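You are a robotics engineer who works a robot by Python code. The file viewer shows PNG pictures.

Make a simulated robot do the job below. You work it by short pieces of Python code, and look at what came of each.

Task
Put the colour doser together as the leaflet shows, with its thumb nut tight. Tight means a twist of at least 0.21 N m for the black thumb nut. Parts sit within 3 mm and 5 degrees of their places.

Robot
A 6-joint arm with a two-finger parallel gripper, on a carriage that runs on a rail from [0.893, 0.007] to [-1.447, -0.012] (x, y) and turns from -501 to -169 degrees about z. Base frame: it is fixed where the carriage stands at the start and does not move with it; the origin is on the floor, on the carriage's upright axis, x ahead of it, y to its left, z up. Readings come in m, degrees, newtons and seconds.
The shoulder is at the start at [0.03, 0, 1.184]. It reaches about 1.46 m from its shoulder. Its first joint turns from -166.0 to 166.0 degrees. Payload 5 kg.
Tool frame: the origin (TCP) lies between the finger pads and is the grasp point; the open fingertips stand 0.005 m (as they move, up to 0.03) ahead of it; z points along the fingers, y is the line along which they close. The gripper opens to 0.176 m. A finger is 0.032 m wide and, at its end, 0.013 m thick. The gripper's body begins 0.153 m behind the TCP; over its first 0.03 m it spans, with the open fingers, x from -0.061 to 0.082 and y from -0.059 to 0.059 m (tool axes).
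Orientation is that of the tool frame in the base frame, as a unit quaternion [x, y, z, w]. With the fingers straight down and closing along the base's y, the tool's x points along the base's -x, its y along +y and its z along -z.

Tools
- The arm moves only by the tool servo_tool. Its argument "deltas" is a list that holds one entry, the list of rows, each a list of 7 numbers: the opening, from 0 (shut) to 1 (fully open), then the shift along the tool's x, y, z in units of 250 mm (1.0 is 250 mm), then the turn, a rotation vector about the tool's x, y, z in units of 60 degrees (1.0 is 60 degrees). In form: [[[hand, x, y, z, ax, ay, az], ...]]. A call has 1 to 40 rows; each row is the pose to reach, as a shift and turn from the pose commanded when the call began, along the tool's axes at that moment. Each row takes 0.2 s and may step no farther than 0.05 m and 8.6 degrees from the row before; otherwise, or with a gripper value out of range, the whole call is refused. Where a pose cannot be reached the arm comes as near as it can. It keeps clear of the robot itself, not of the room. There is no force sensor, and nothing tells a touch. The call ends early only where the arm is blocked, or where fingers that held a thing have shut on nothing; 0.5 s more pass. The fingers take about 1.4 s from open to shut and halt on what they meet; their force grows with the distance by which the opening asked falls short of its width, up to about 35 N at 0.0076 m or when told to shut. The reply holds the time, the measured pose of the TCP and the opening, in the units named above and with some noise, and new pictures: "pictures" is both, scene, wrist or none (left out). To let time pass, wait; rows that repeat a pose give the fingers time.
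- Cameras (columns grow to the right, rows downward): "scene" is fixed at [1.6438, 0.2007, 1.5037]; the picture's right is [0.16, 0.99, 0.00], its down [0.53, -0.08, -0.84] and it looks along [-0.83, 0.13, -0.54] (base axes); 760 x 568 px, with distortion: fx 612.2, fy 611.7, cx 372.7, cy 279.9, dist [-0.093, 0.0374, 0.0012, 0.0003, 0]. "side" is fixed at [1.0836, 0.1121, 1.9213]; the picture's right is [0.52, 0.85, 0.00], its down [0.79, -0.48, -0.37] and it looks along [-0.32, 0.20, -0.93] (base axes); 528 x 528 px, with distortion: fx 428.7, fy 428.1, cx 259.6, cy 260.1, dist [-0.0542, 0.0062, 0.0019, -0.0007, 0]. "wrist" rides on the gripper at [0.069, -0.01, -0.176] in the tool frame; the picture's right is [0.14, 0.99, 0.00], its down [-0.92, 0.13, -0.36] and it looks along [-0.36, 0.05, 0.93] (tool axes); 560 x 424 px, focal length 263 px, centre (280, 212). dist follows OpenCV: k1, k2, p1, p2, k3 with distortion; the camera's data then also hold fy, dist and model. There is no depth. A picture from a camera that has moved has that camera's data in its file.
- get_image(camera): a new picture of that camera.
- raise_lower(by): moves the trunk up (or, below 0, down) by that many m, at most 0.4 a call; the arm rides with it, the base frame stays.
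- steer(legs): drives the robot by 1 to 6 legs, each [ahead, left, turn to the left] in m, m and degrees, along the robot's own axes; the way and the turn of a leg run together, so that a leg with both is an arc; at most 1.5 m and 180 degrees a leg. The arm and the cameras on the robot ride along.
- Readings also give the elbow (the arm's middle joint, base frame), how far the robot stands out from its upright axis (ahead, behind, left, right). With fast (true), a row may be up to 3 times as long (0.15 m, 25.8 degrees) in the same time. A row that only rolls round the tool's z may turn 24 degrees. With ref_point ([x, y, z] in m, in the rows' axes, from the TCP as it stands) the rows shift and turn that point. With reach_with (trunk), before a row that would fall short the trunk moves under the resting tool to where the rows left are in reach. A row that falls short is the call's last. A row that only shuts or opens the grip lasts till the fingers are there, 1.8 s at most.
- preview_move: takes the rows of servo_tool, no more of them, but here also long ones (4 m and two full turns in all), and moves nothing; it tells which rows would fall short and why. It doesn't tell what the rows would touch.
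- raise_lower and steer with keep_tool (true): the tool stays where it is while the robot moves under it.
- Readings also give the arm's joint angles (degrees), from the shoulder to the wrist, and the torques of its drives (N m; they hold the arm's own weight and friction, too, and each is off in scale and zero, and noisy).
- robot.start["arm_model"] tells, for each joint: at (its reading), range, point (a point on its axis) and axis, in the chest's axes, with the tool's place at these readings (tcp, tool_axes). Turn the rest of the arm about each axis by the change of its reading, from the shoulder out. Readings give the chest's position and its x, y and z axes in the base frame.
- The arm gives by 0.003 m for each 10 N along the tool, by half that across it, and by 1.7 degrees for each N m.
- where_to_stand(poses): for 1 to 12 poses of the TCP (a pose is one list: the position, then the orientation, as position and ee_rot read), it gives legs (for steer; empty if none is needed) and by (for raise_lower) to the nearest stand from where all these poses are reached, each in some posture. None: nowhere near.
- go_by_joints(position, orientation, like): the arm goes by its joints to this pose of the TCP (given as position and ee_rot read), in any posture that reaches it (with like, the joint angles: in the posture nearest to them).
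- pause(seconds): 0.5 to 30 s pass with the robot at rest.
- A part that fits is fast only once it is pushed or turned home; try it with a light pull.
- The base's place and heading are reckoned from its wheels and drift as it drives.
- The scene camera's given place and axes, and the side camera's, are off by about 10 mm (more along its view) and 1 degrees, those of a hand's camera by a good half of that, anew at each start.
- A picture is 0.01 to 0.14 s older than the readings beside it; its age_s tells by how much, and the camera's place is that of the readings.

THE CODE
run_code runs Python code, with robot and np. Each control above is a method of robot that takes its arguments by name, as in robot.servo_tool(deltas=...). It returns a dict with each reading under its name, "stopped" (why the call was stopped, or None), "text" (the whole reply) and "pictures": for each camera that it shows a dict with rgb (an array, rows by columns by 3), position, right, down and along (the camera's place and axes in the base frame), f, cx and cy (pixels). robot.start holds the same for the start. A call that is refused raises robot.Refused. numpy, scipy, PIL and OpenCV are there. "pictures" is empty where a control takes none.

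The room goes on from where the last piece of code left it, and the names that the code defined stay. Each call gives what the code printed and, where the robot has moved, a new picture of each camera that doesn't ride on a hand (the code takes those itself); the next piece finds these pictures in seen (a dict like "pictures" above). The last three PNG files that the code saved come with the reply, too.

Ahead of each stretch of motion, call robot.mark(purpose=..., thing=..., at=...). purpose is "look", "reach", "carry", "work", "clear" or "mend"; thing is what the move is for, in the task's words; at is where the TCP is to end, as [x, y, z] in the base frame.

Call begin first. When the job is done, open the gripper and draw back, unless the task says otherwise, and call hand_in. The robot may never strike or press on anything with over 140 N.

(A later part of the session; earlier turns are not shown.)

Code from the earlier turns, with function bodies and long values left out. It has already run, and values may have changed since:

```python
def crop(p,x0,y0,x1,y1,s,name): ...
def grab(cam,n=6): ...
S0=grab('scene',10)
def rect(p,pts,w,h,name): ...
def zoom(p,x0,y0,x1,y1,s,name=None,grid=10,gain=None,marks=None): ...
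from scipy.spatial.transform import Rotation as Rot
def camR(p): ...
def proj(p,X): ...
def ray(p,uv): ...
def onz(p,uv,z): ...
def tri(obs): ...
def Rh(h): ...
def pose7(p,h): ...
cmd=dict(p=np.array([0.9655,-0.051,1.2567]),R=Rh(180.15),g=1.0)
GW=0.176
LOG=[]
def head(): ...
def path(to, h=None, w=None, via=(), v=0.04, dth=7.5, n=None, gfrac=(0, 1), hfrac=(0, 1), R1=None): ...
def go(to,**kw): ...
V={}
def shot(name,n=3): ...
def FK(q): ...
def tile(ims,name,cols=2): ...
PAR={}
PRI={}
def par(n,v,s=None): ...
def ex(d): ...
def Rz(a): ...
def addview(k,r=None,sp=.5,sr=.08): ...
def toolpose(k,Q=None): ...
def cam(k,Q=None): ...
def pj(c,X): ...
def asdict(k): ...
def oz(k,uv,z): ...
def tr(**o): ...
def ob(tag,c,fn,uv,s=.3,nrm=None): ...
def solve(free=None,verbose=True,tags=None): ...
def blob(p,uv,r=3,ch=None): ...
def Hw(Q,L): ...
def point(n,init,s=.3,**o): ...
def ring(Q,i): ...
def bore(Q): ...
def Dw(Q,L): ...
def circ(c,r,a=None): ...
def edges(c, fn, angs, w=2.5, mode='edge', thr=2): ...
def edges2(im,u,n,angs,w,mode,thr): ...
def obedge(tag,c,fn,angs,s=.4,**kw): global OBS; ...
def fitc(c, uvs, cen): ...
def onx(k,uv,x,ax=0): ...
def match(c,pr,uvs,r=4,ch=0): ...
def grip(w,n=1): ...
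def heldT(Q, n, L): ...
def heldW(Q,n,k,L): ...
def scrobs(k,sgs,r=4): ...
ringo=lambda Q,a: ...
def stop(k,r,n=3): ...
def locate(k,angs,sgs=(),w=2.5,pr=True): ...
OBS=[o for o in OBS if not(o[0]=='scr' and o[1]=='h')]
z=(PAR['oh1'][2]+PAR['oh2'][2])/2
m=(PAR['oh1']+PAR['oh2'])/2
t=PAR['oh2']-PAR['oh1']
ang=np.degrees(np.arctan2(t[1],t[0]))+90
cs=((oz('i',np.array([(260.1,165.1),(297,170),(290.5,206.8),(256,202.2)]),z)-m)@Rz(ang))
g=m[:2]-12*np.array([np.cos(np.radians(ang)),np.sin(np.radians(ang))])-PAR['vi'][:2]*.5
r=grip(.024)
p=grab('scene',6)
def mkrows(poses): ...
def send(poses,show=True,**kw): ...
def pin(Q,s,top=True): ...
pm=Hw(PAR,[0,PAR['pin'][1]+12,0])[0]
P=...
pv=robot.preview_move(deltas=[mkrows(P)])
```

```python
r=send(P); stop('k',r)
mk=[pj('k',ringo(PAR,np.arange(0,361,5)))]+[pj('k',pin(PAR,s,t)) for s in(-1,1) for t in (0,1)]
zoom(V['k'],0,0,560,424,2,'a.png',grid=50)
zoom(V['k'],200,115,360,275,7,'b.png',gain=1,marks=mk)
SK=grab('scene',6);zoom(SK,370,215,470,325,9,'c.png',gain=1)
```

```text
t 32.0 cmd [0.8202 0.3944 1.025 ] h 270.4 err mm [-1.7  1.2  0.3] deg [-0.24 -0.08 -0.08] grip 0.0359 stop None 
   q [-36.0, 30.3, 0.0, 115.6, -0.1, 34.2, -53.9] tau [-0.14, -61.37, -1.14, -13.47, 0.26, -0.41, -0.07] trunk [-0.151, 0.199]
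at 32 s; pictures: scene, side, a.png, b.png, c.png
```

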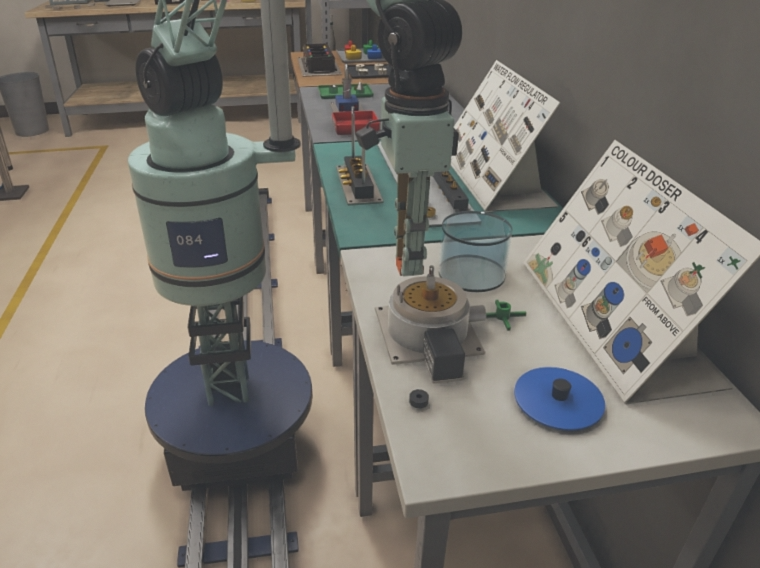

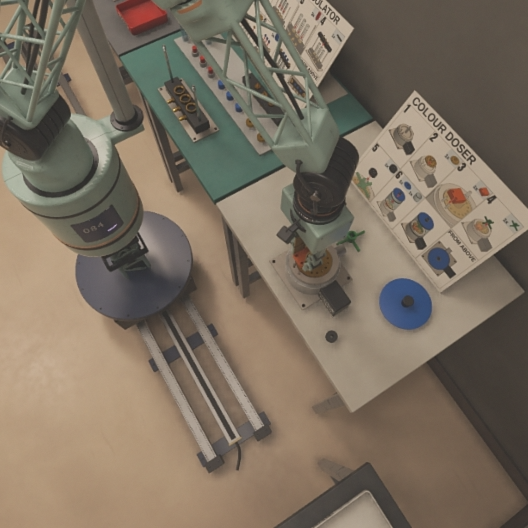

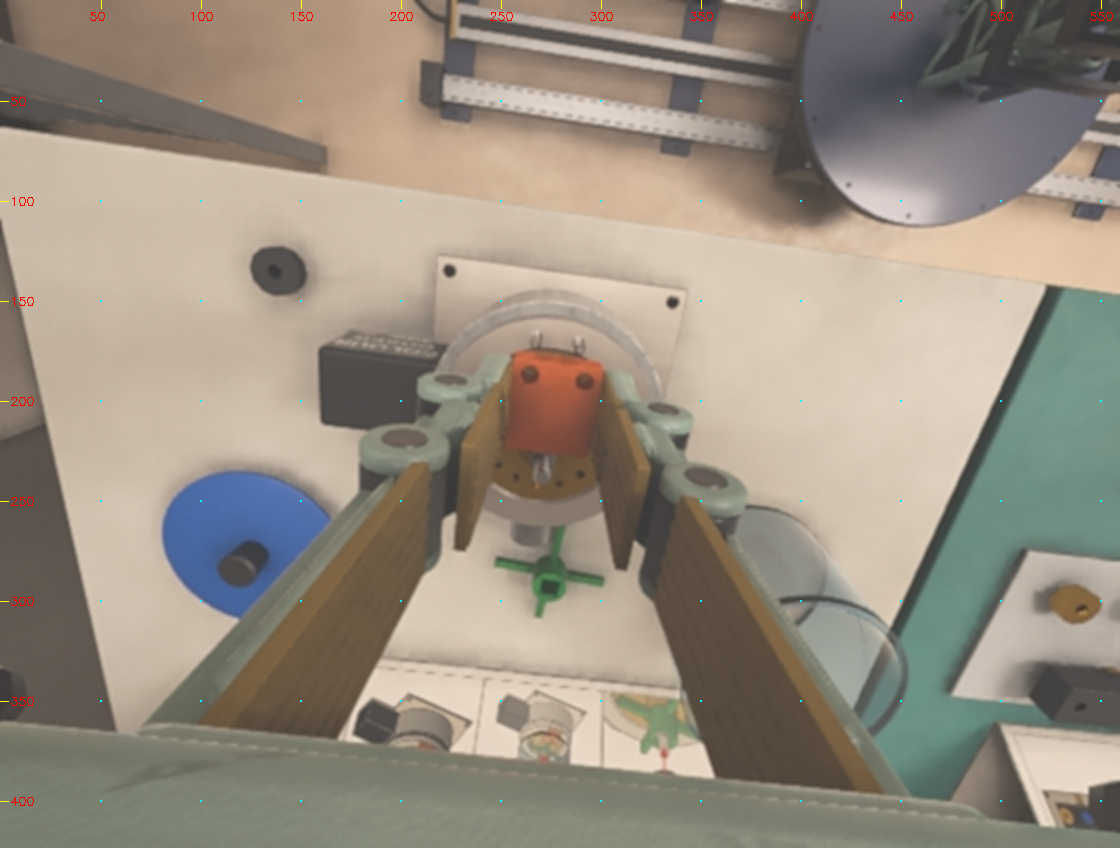

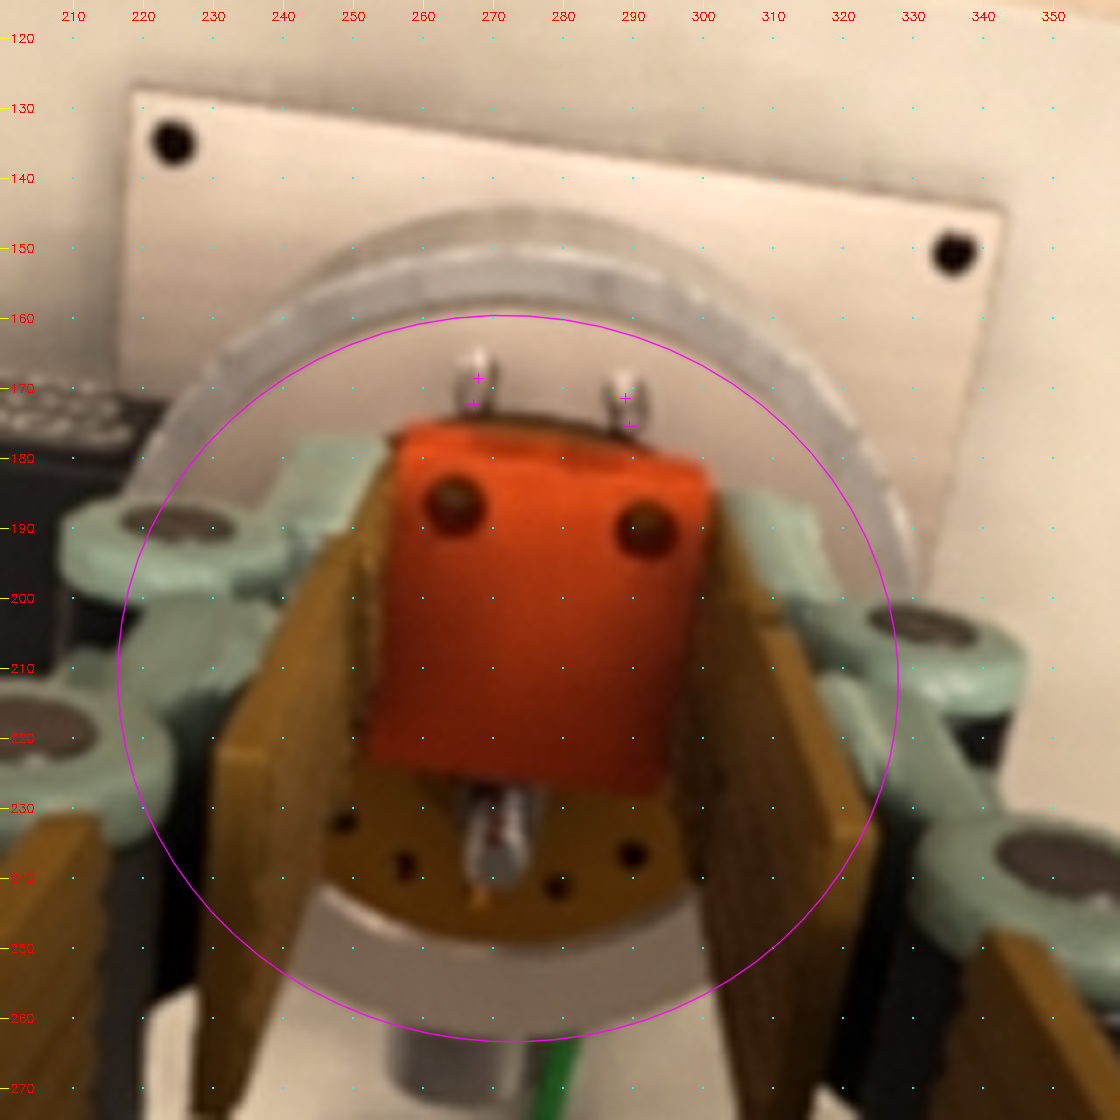

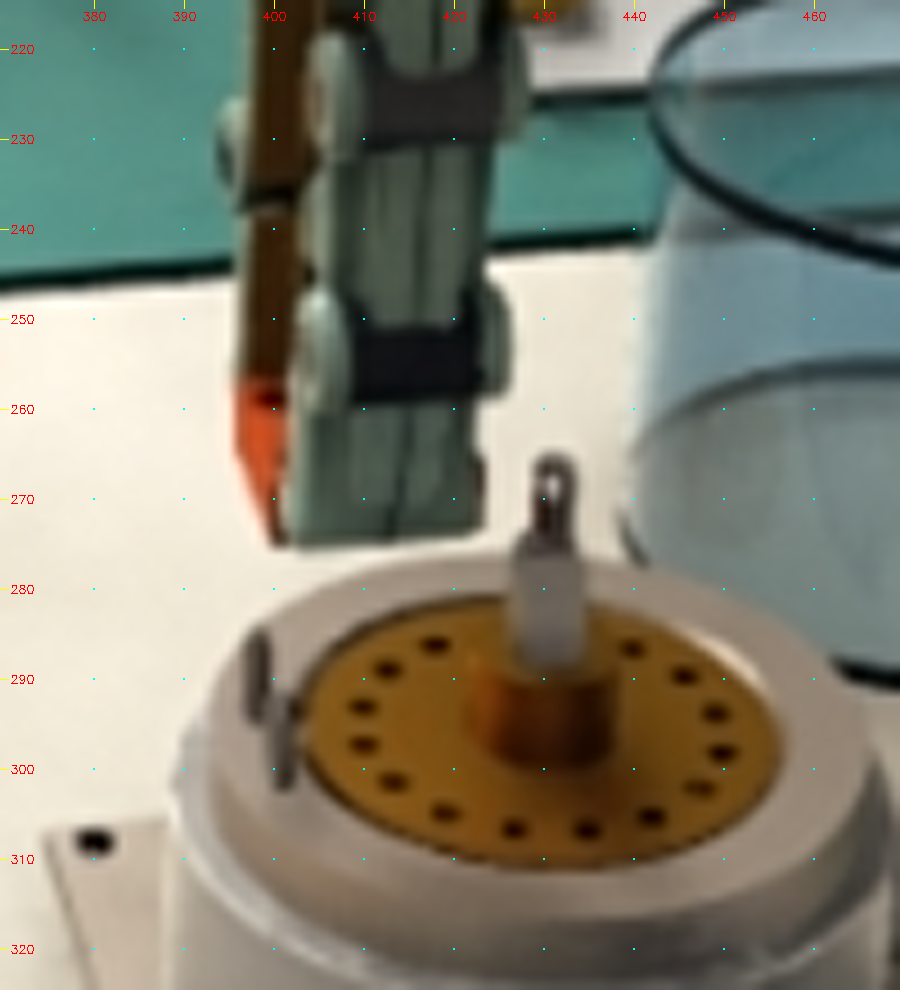

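```python
scrobs('k',[(-1,-1),(1,-1)],4)
ob('tip','k',lambda Q:Hw(Q,[0,0,Q['tipz'][0]]),(270.4,237.8),.4)
point('nut',None,k=blob(V['k'],(136.7,135.2),4))
obedge('ringo','k',ringo,np.r_[65:115:5],w=1.5)
par('hb',[0,0,-21.5,0,0,0],[20,3,3,.5,.5,2])   # object origin: between the holes, top face
bh=np.array([[0,-11,0],[0,11,0.]])
ob('hb','T',lambda Q:heldT(Q,'hb',bh),[(264.4,186.7),(291.7,190.4)],.2)
PRI['hb'][0][2]=-(893.5+PAR['vj'][2]-872.0); PRI['hb'][1][2]=.6
solve(verbose=['wc','H','vk','hb','pin','nut','oh1','oh2'])
hw=heldW(PAR,'hb','k',bh+[0,0,-14]); pw=np.r_[pin(PAR,1),pin(PAR,-1)]; print(hw,pw,pw-hw,sep='\n')
zoom(V['k'],250,155,310,200,16,'a.png',gain=1,marks=[pj('k',pin(PAR,s,t)) for s in(-1,1) for t in (0,1)]+list(pj('T',heldT(PAR,'hb',bh))))
zoom(V['k'],240,255,310,315,14,'b.png',gain=1,marks=[pj('k',PAR['ghub'])])
```

```text
screw k (-1, -1) [335.9 151.4] [-0.06 -0.59]
screw k (1, -1) [224.7 135.5] [-0.39 -0.48]
cost 82.8 n 661
  wc [  70.62   -6.67 -180.08    0.1    -0.07   -0.15] +- [0.33 0.3  0.94 0.06 0.07 0.08]
  H [820.02 434.08   0.39] +- [0.3  0.27 0.09]
  nut [995.43 378.41 873.52] +- [0.46 0.41 1.11]
  oh1 [1113.45  449.87  871.85] +- [0.5  0.46 1.14]
  oh2 [1131.75  437.87  872.1 ] +- [0.52 0.48 1.15]
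  pin [ 11.1  -51.75 950.48] +- [0.2  0.21 1.05]
  vk [-0.09  0.53  0.08 -0.15 -0.03 -0.19] +- [0.38 0.41 0.47 0.08 0.07 0.07]
  hb [-12.2    0.12 -21.64  -0.01  -0.     0.11] +- [0.35 0.16 0.58 0.5  0.5  0.6 ]
  big: []
[[831.0983 382.6923 989.4819]
 [809.0987 382.5694 989.4684]]
[[831.4796 382.4092 950.4775]
 [809.2741 382.2579 950.4775]]
[[  0.3812  -0.283  -39.0044]
 [  0.1755  -0.3115 -38.9909]]
at 32 s; pictures: a.png, b.png
```

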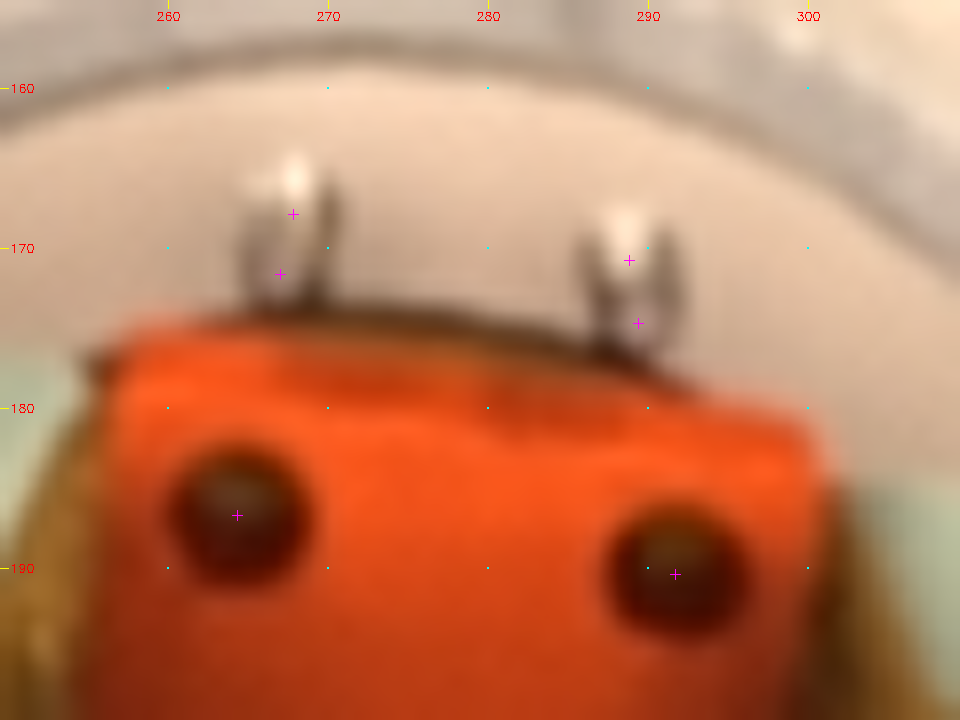

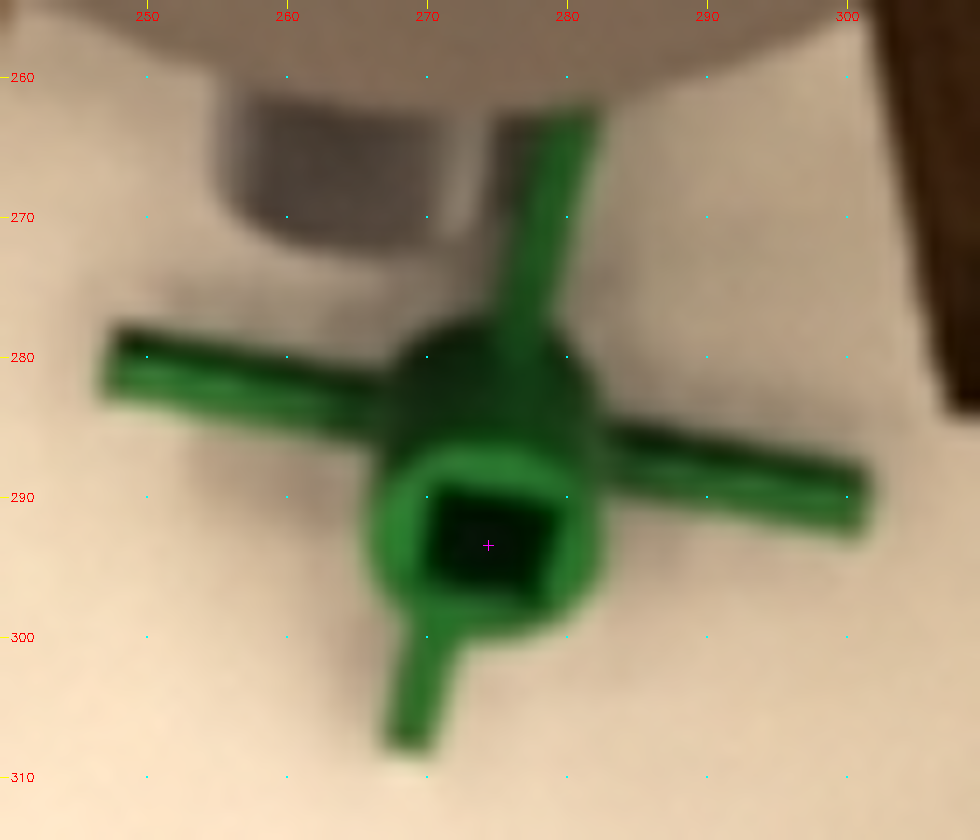

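```python
r=go(cmd['p']+[.0002,-.0003,-.035],v=.012); stop('l',r)
scrobs('l',[(-1,-1),(1,-1)],5); point('nut',None,l=blob(V['l'],pj('l',PAR['nut'])[0],4))
for it in range(2): obedge('ringo','l',ringo,np.r_[68:112:4],w=1.5); solve(free=['vl'],tags=lambda o:o[1]=='l',verbose=it==1)
hw=heldW(PAR,'hb','l',bh+[0,0,-14]); print(pw-hw)
zoom(V['l'],230,145,330,270,9,'a.png',gain=1,marks=[pj('l',pin(PAR,s,t)) for s in(-1,1) for t in (0,1)]+[pj('l',Hw(PAR,[0,0,PAR['tipz'][0]])),pj('l',ringo(PAR,np.arange(0,361,5)))])
```

```text
t 33.5 cmd [0.8204 0.3941 0.99  ] h 270.4 err mm [-1.9  0.2  0.7] deg [-0.16 -0.    0.25] grip 0.0359 stop None 
   q [-36.0, 32.7, 0.0, 116.7, -0.1, 30.6, -54.4] tau [0.38, -63.08, -0.88, -12.66, 0.0, -0.12, -0.05] trunk [-0.151, 0.199]
screw l (-1, -1) [342.  156.4] [-0.2  -0.82]
screw l (1, -1) [218.9 137.8] [-0.44 -0.56]
cost 14.0 n 23
  vl [-0.13  0.39  0.85 -0.06 -0.02  0.16] +- [0.27 0.25 0.31 0.08 0.08 0.07]
  big: [('nut', 'l', 1.14)]
[[ 0.1505  0.033  -4.7491]
 [-0.0564  0.1383 -4.7392]]
at 33 s; pictures: scene, side, a.png
```

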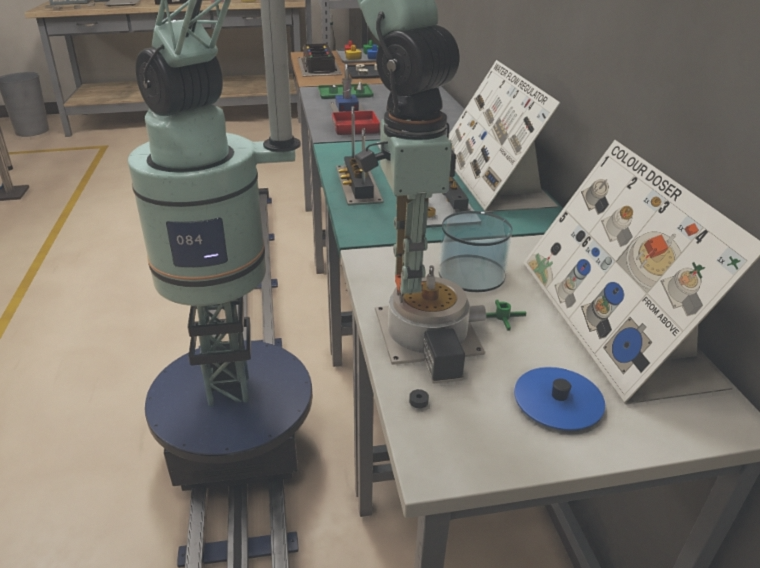

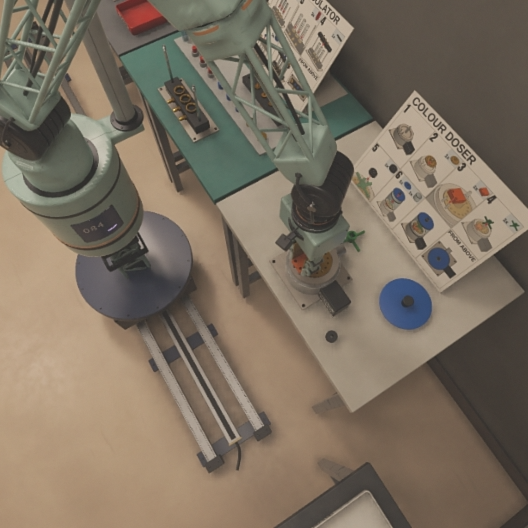

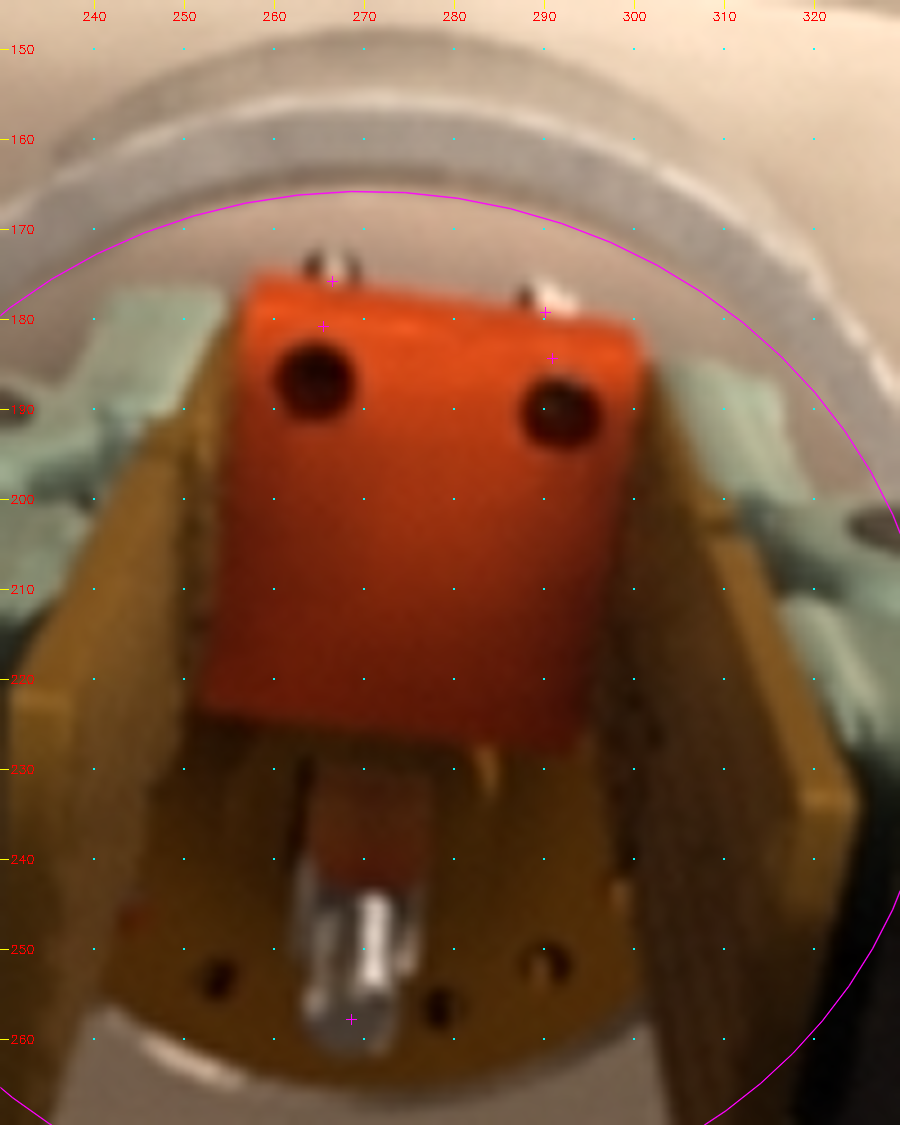

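```python
def relz(k,sgs,r=5):
    PRI['v'+k][1][2]=4
    scrobs(k,sgs,r); solve(free=['v'+k],tags=lambda o:o[1]==k,verbose=False); print(k,PAR['v'+k].round(2)); return PAR['v'+k][2]
r=go(cmd['p']+[0,0,-.012],v=.005); stop('m',r); dz=relz('m',[(-1,-1),(1,-1)])
if dz<2.5 and r['position'][2]-cmd['p'][2]<.003:
    r=go([cmd['p'][0],cmd['p'][1],.9655],v=.005); stop('n',r); dz=relz('n',[(-1,-1),(1,-1)])
    print(heldW(PAR,'hb','n',bh))
k=list(V)[-1]
zoom(V[k],230,145,330,280,8,'a.png',gain=1,marks=[pj(k,pin(PAR,s,1)) for s in(-1,1)]+[pj(k,ringo(PAR,np.arange(0,361,5)))])
p=grab('scene',6);zoom(p,370,235,470,335,9,'b.png',gain=1)
```

```text
t 34.4 cmd [0.8204 0.3941 0.978 ] h 270.4 err mm [-1.3  1.4 -0.3] deg [-0.24  0.08  0.25] grip 0.0359 stop None 
   q [-35.9, 33.7, 0.0, 117.0, -0.1, 29.4, -54.4] tau [1.29, -63.61, 0.36, -10.56, 0.36, -0.26, -0.14] trunk [-0.151, 0.199]
screw m (-1, -1) [344.1 158.3] [ 0.12 -0.05]
screw m (1, -1) [216.2 139.1] [-0.29 -0.03]
m [-0.1   0.13 -0.85 -0.17  0.12  0.24]
t 35.5 cmd [0.8204 0.3941 0.9655] h 270.4 err mm [-0.9  0.7  3.9] deg [-0.16  0.16  0.25] grip 0.0359 stop None 
   q [-35.9, 34.5, 0.0, 117.1, -0.2, 28.7, -54.3] tau [0.82, -56.27, -0.23, -9.49, 0.25, -0.55, 0.03] trunk [-0.151, 0.199]
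screw n (-1, -1) [346.7 160.2] [-0.48 -0.45]
screw n (1, -1) [213.4 140.3] [ 0.41 -0.06]
n [-0.02 -0.02  2.   -0.14  0.16  0.22]
[[831.3816 381.9617 945.8585]
 [809.3835 381.6832 945.9174]]
at 36 s; pictures: scene, side, a.png, b.png
```

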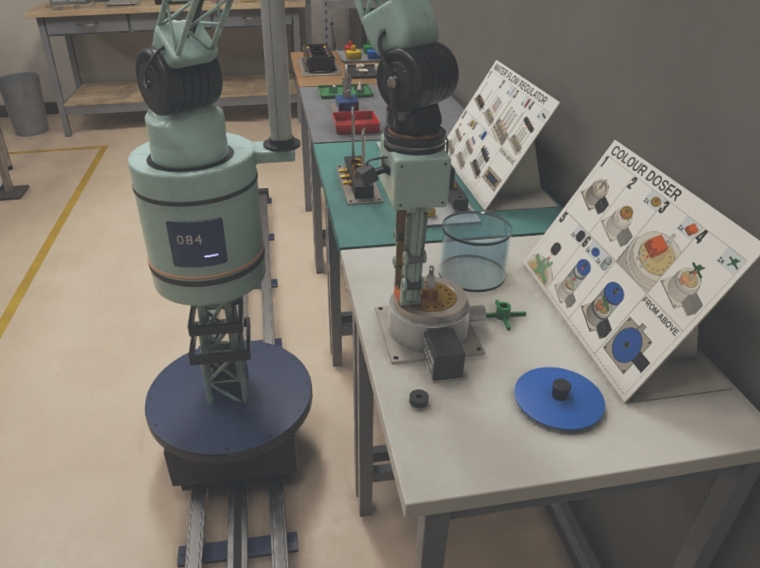

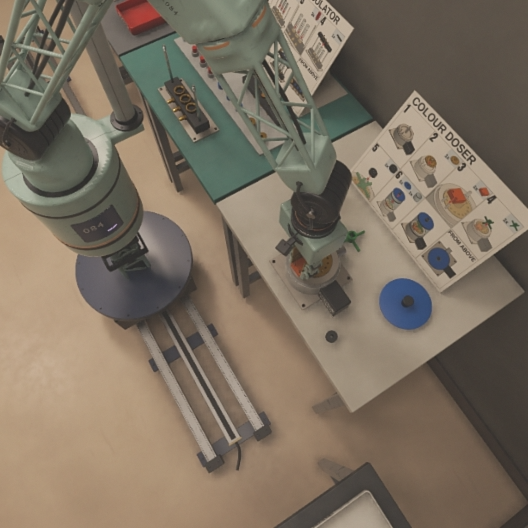

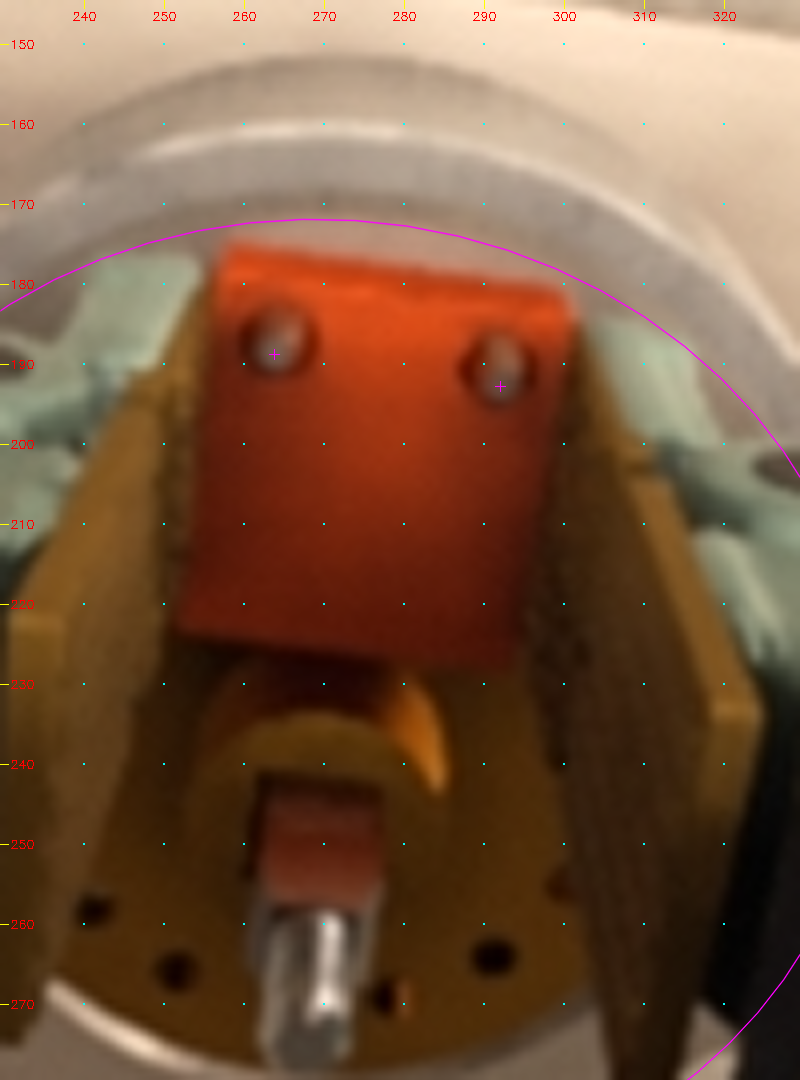

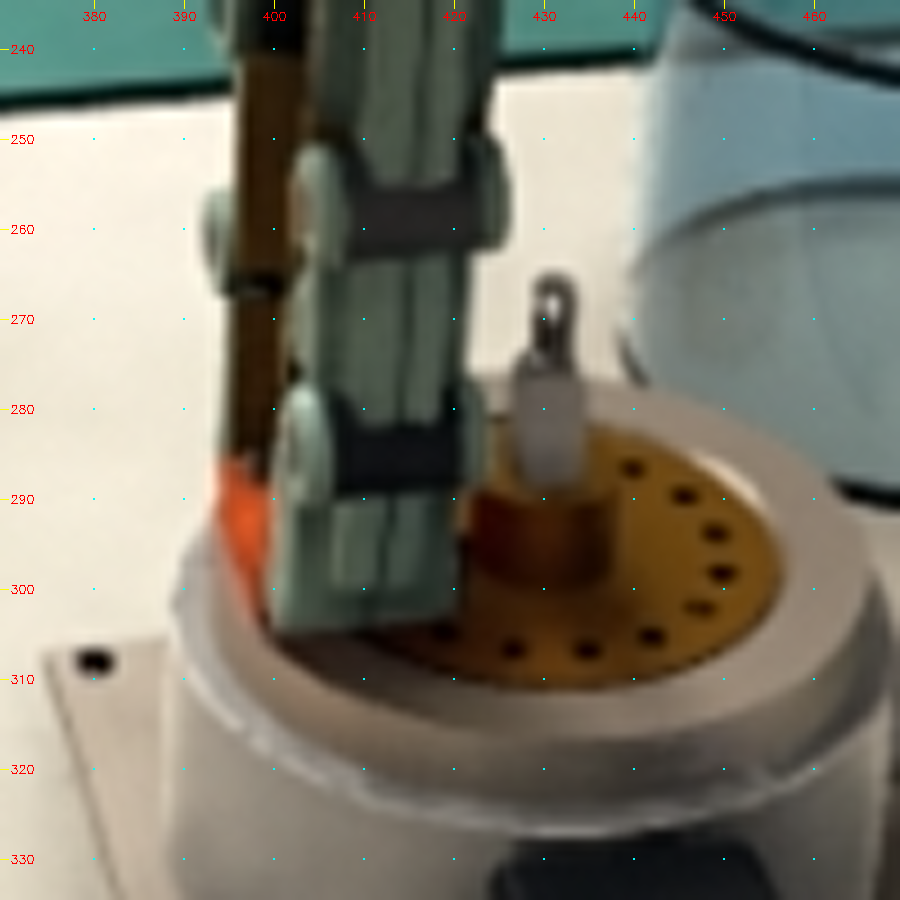

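```python
par('ag',[-3,40,-18])
def arm(Q,i):
    a=np.radians(Q['ag'][0]+90*np.array(i)); return Q['ghub']+np.c_[Q['ag'][1]*np.cos(a),Q['ag'][1]*np.sin(a),Q['ag'][2]+0*a]
for c,I,uv in [('a',[0,1,2,3],[(438.2,166),(473.6,146.7),(460.9,113.7),(424.7,135.3)]),('b',[1,2,3],[(411,204.5),(393.8,170.5),(355.9,192.6)]),('k',[0,1,2],[(247.1,280.4),(268.6,308),(301.5,290.4)]),
  ('S',[0,1],[(508.2,328.3),(525.5,313.2)]),('D',[0,1,2,3],[(358.6,251),(364.2,231),(342.3,224.3),(336.3,243.8)])]:
    ob('arm',c,lambda Q,I=I:arm(Q,I),uv,.5)
point('ghub',None,k=(274.5,293.6))
OBS=[o for o in OBS if not(o[0]=='nut' and o[1]=='l')]
solve(verbose=['ag','ghub','H','wc'])
gh=PAR['ghub']
for c,uv in dict(a=[(454.3,136.8),(462,138.2),(458,147),(450.3,145.6)],b=[(385,197.2),(393.8,198.7),(390.8,208),(381.8,206.5)],k=[(270.4,288.8),(279.7,290.6),(278,298),(269.5,296.5)]).items(): print(c,((oz(c,np.array(uv),gh[2])-gh)@Rz(PAR['ag'][0])).round(1)[:,:2].tolist())
print('hub r',[np.linalg.norm(oz('k',u,gh[2])-gh).round(1) for u in [(265.6,292.5),(282.8,294),(273.5,300.3)]])
# glass rims
par('gl',[646,571,67,859,960])
glt=lambda Q,a:circ([Q['gl'][0],Q['gl'][1],Q['gl'][4]],Q['gl'][2],a)
glb=lambda Q,a:circ([Q['gl'][0],Q['gl'][1],Q['gl'][3]],Q['gl'][2],a)
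A=np.arange(0,361,5.)
zoom(V['c'],335,100,560,300,5,'a.png',gain=1,marks=[pj('c',glt(PAR,A)),pj('c',glb(PAR,A))])
zoom(S0,425,195,530,300,9,'b.png',gain=1,marks=[pj('S',glt(PAR,A)),pj('S',glb(PAR,A))])
zoom(V['b'],410,80,560,370,4,'c.png',gain=1,grid=0)
```

```text
cost 94.8 n 736
  wc [  70.59   -6.62 -180.05    0.11   -0.07   -0.14] +- [0.32 0.29 0.93 0.06 0.07 0.08]
  H [820.07 434.01   0.42] +- [0.25 0.24 0.09]
  ghub [798.35 579.88 881.65] +- [0.39 0.49 1.15]
  ag [ -4.35  43.88 -19.04] +- [0.33 0.25 0.54]
  big: []
a [[-6.9, -6.5], [-7.6, 6.5], [6.6, 6.5], [7.2, -6.6]]
b [[-7.0, -7.2], [-7.6, 5.9], [6.7, 6.9], [7.4, -6.6]]
k [[7.5, -7.2], [-6.7, -7.1], [-7.2, 6.7], [5.9, 6.8]]
hub r [np.float64(13.2), np.float64(12.7), np.float64(12.5)]
at 36 s; pictures: a.png, b.png, c.png
```

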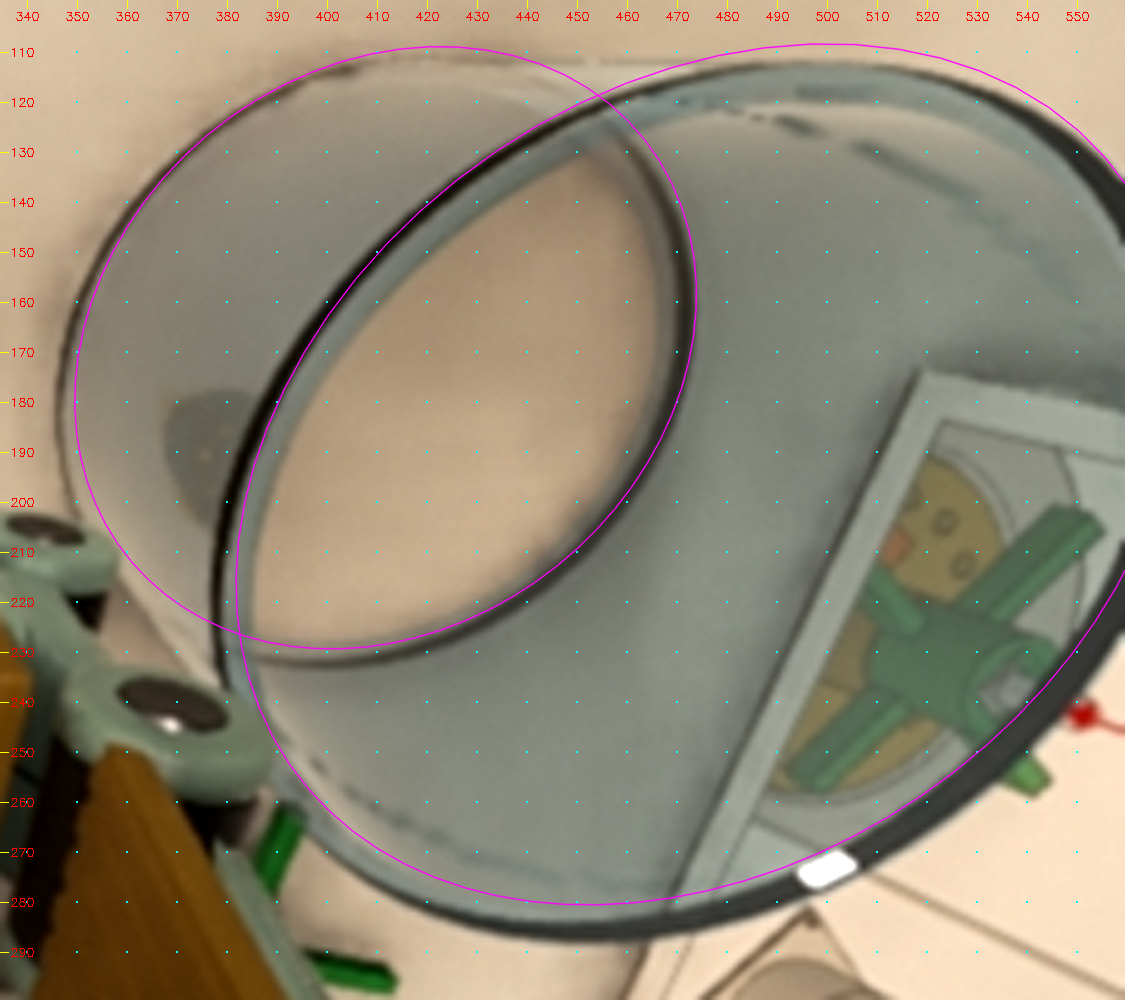

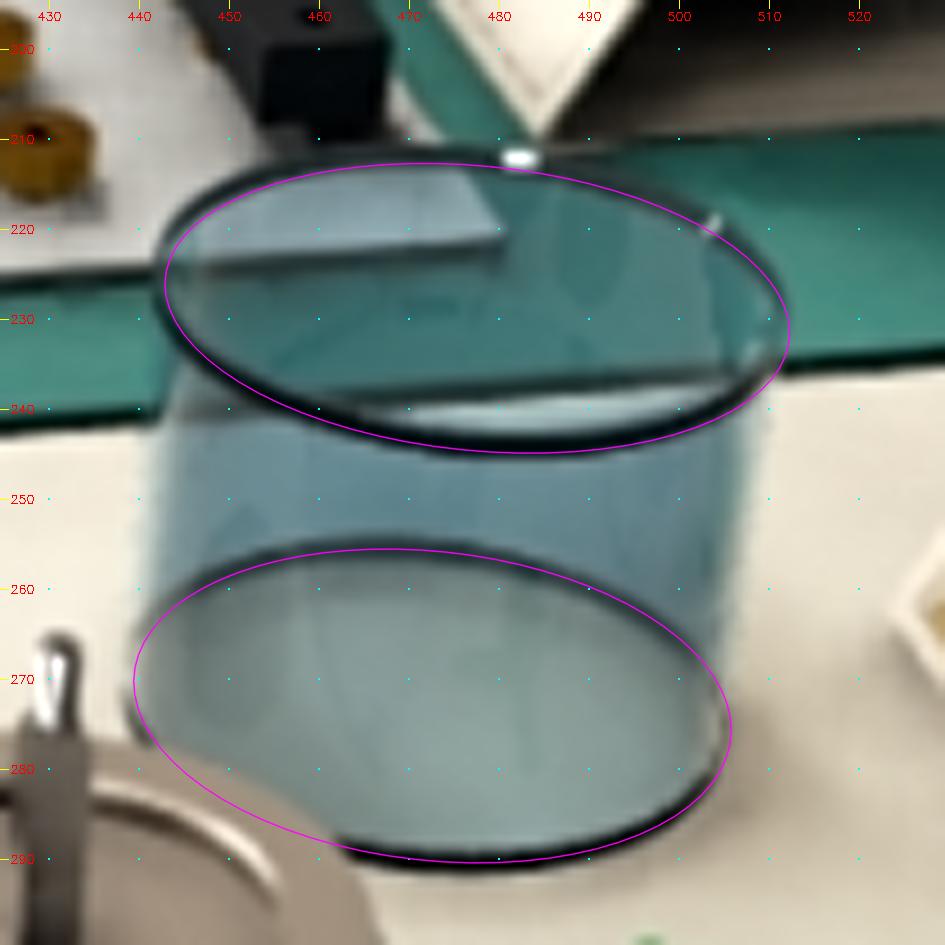

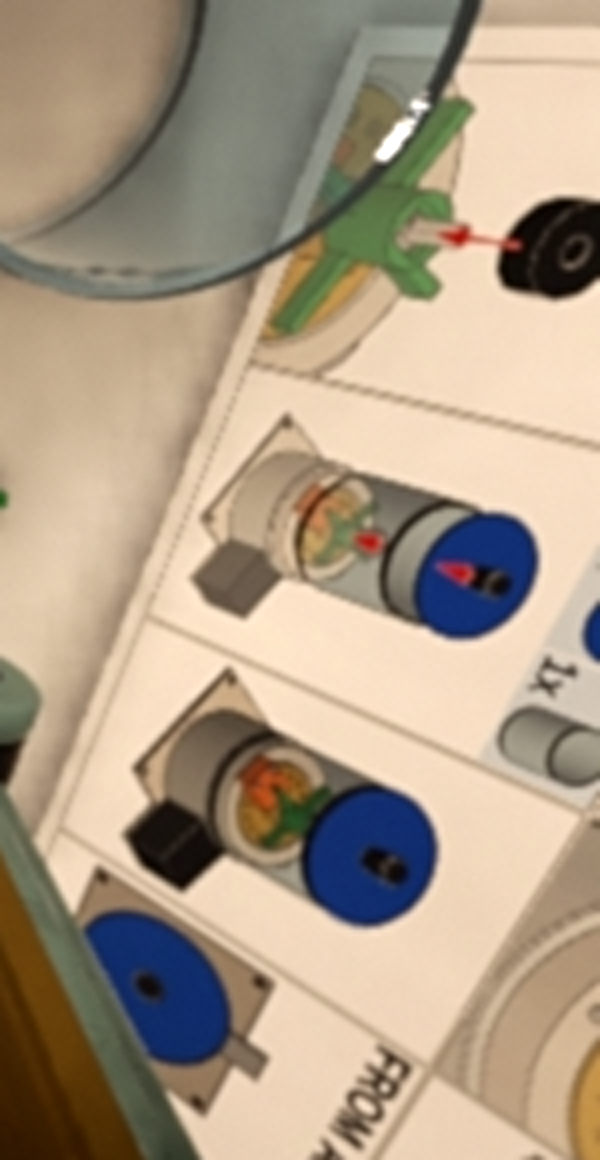

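```python
robot.mark(purpose="clear",thing="orange block",at=[.8204,.3941,1.02])
r=send([(cmd['p'],cmd['R'],.050/GW)])
robot.mark(purpose="reach",thing="green stirrer",at=[gh[0]/1000,gh[1]/1000,0.901])
P=path([gh[0]/1000,gh[1]/1000,.94],h=265.65,w=.046,via=[[.8204,.3941,1.08],[.82,.44,1.06],[gh[0]/1000,.59,1.08]],hfrac=(.2,.9),gfrac=(.5,.6),v=.035)
print([np.round(p[0]*1000).tolist() for p in P])
r=send(P); stop('o',r)
zoom(V['o'],215,125,345,245,8,'a.png',gain=1,marks=[pj('o',gh)]+list(pj('o',arm(PAR,range(4)))))
p=grab('scene',6);zoom(p,370,235,530,335,8,'b.png',gain=1)
```

```text
t 36.3 cmd [0.8204 0.3941 0.9655] h 270.4 err mm [-0.3  1.   1.8] deg [-0.32  0.16  0.41] grip 0.0498 stop None 
   q [-35.9, 34.7, 0.0, 117.2, -0.1, 28.4, -54.4] tau [-0.54, -64.5, -1.37, -11.77, 0.37, -0.25, -0.2] trunk [-0.151, 0.199]
[[820.0, 395.0, 982.0], [820.0, 397.0, 1004.0], [820.0, 406.0, 1029.0], [818.0, 428.0, 1049.0], [815.0, 459.0, 1056.0], [811.0, 492.0, 1054.0], [807.0, 523.0, 1044.0], [803.0, 550.0, 1027.0], [801.0, 569.0, 1004.0], [799.0, 578.0, 979.0], [798.0, 580.0, 957.0], [798.0, 580.0, 940.0]]
t 39.6 cmd [0.7984 0.5799 0.94  ] h 265.6 err mm [-0.6  0.9  0.7] deg [0.  0.  0.3] grip 0.0467 stop None 
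   q [-48.1, 42.2, 0.0, 102.9, -0.1, 34.9, -37.5] tau [0.11, -74.87, -0.19, -13.77, 0.25, -0.23, -0.22] trunk [-0.151, 0.199]
at 40 s; pictures: scene, side, a.png, b.png
```

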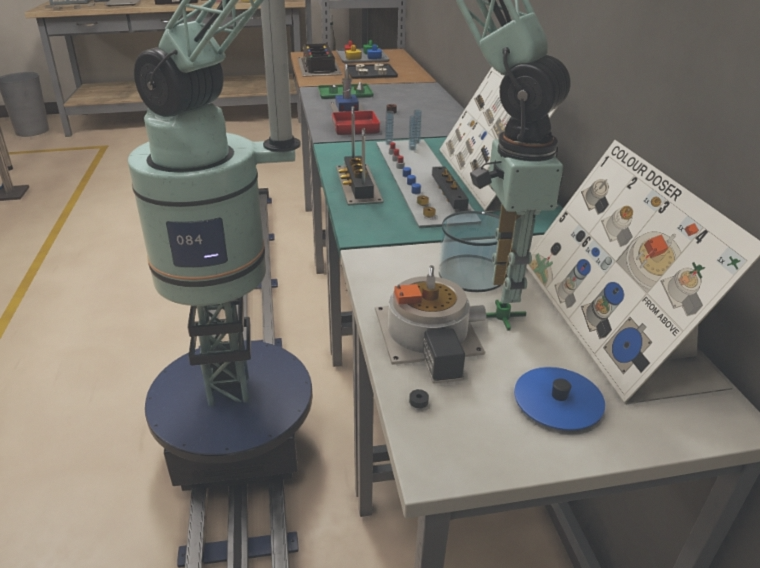

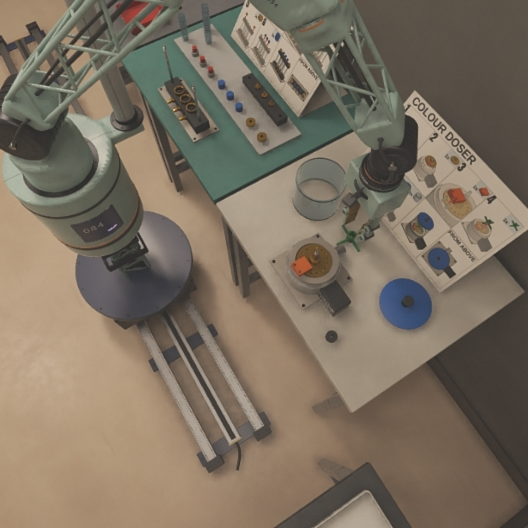

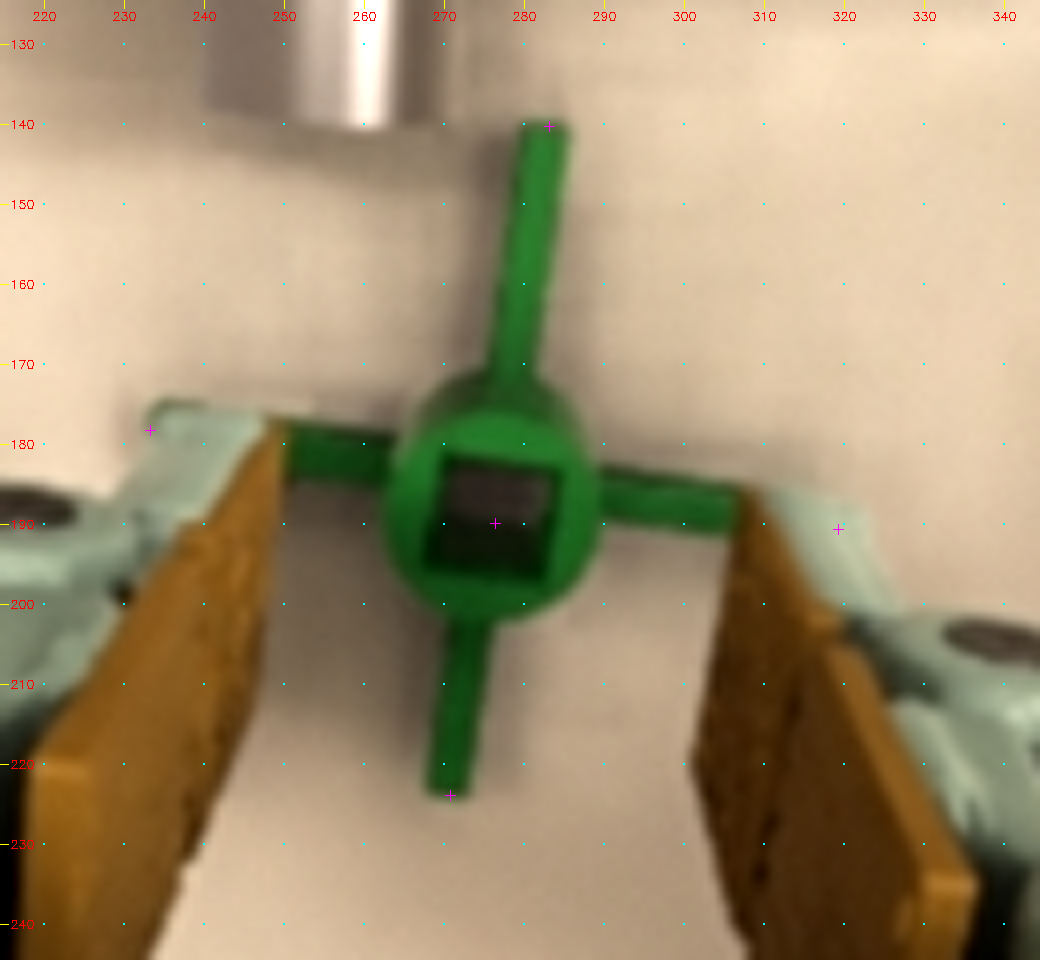

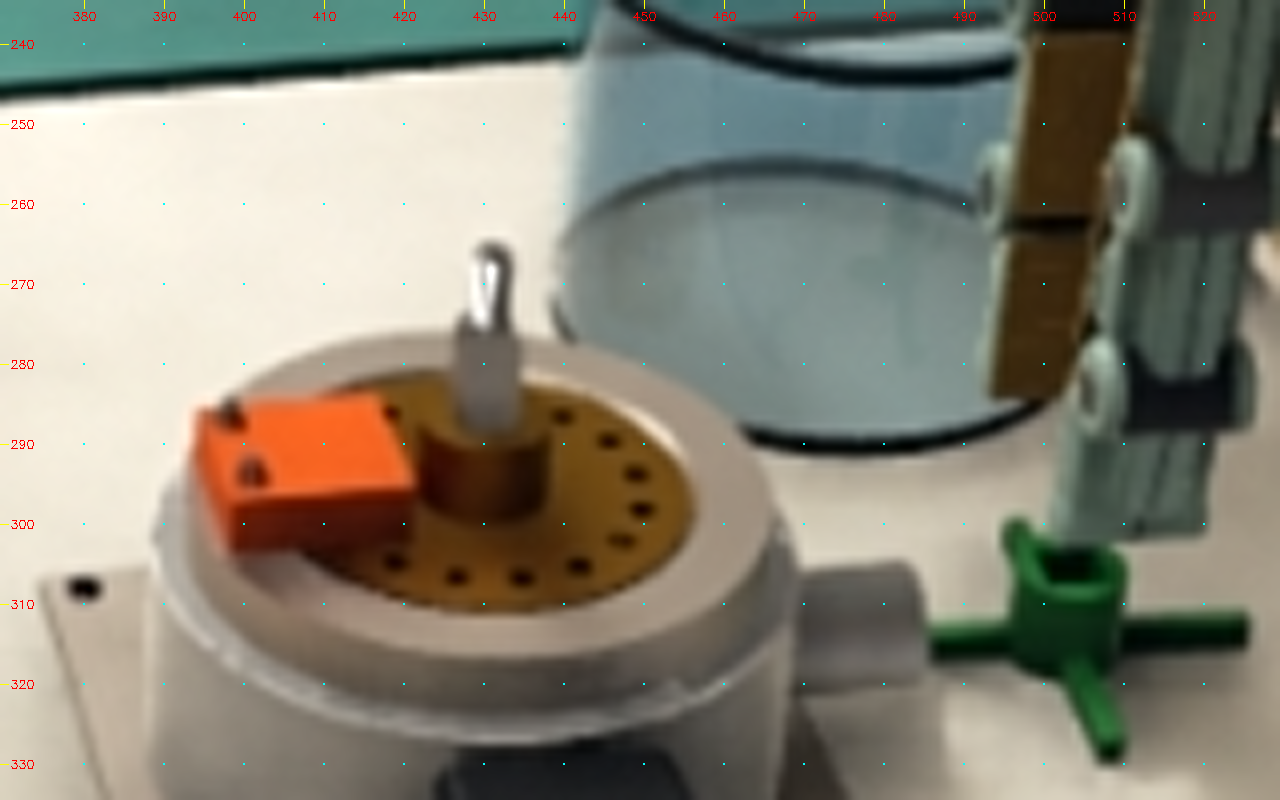

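```python
point('ghub',None,o=(275.9,189.4)); ob('arm','o',lambda Q:arm(Q,[3,1]),[(282.6,139.9),(270.4,224)],.5)
r=go([gh[0]/1000+.0002,gh[1]/1000-.0003,.9012],w=.038,v=.018)
r=grip(.014); stop('p',r)
if .02<r['grip_width']<.029:
    H=PAR['H']
    robot.mark(purpose="carry",thing="green stirrer onto the shaft",at=[H[0]/1000,H[1]/1000,0.993])
    P=path([H[0]/1000,H[1]/1000,1.04],h=270.3,via=[[cmd['p'][0],cmd['p'][1]+.004,1.02],[.80,.58,1.07]],hfrac=(.3,1),v=.03)
    print([np.round(p[0]*1000).tolist() for p in P])
    r=send(P); stop('q',r)
    zoom(V['q'],200,85,360,255,6,'a.png',gain=1,marks=[pj('q',ringo(PAR,A))])
    zoom(V['p'],215,125,345,245,8,'b.png',gain=1,marks=[pj('p',gh)]+list(pj('p',arm(PAR,range(4)))))
    SQ=grab('scene',6);zoom(SQ,380,215,480,315,9,'c.png',gain=1)
```

```text
t 40.8 cmd [0.7986 0.5796 0.9012] h 265.6 err mm [-2.7  0.8  0. ] deg [0.  0.  0.3] grip 0.0379 stop None 
   q [-48.2, 45.0, 0.0, 103.6, -0.1, 31.6, -37.4] tau [1.31, -78.37, -0.27, -13.15, 0.33, -0.17, 0.12] trunk [-0.151, 0.199]
t 41.6 cmd [0.7986 0.5796 0.9012] h 265.6 err mm [-2.9  1.2 -0.4] deg [0.  0.  0.3] grip 0.0253 stop None 
   q [-48.2, 44.9, 0.0, 103.6, -0.1, 31.6, -37.5] tau [0.54, -76.38, -1.12, -12.68, 0.15, -0.3, -0.09] trunk [-0.151, 0.199]
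[[799.0, 580.0, 916.0], [799.0, 580.0, 937.0], [799.0, 580.0, 962.0], [799.0, 577.0, 989.0], [801.0, 569.0, 1017.0], [804.0, 549.0, 1039.0], [808.0, 521.0, 1047.0], [812.0, 493.0, 1048.0], [815.0, 469.0, 1046.0], [818.0, 449.0, 1043.0], [820.0, 434.0, 1040.0]]
t 44.5 cmd [0.8201 0.434  1.04  ] h 270.3 err mm [-1.1  1.3  1.2] deg [ 0.08 -0.08  0.02] grip 0.0253 stop None 
   q [-38.7, 30.6, 0.0, 112.1, -0.2, 37.2, -51.3] tau [-1.1, -62.73, -0.81, -14.27, 0.04, -0.4, -0.06] trunk [-0.151, 0.199]
at 44 s; pictures: scene, side, a.png, b.png, c.png
```

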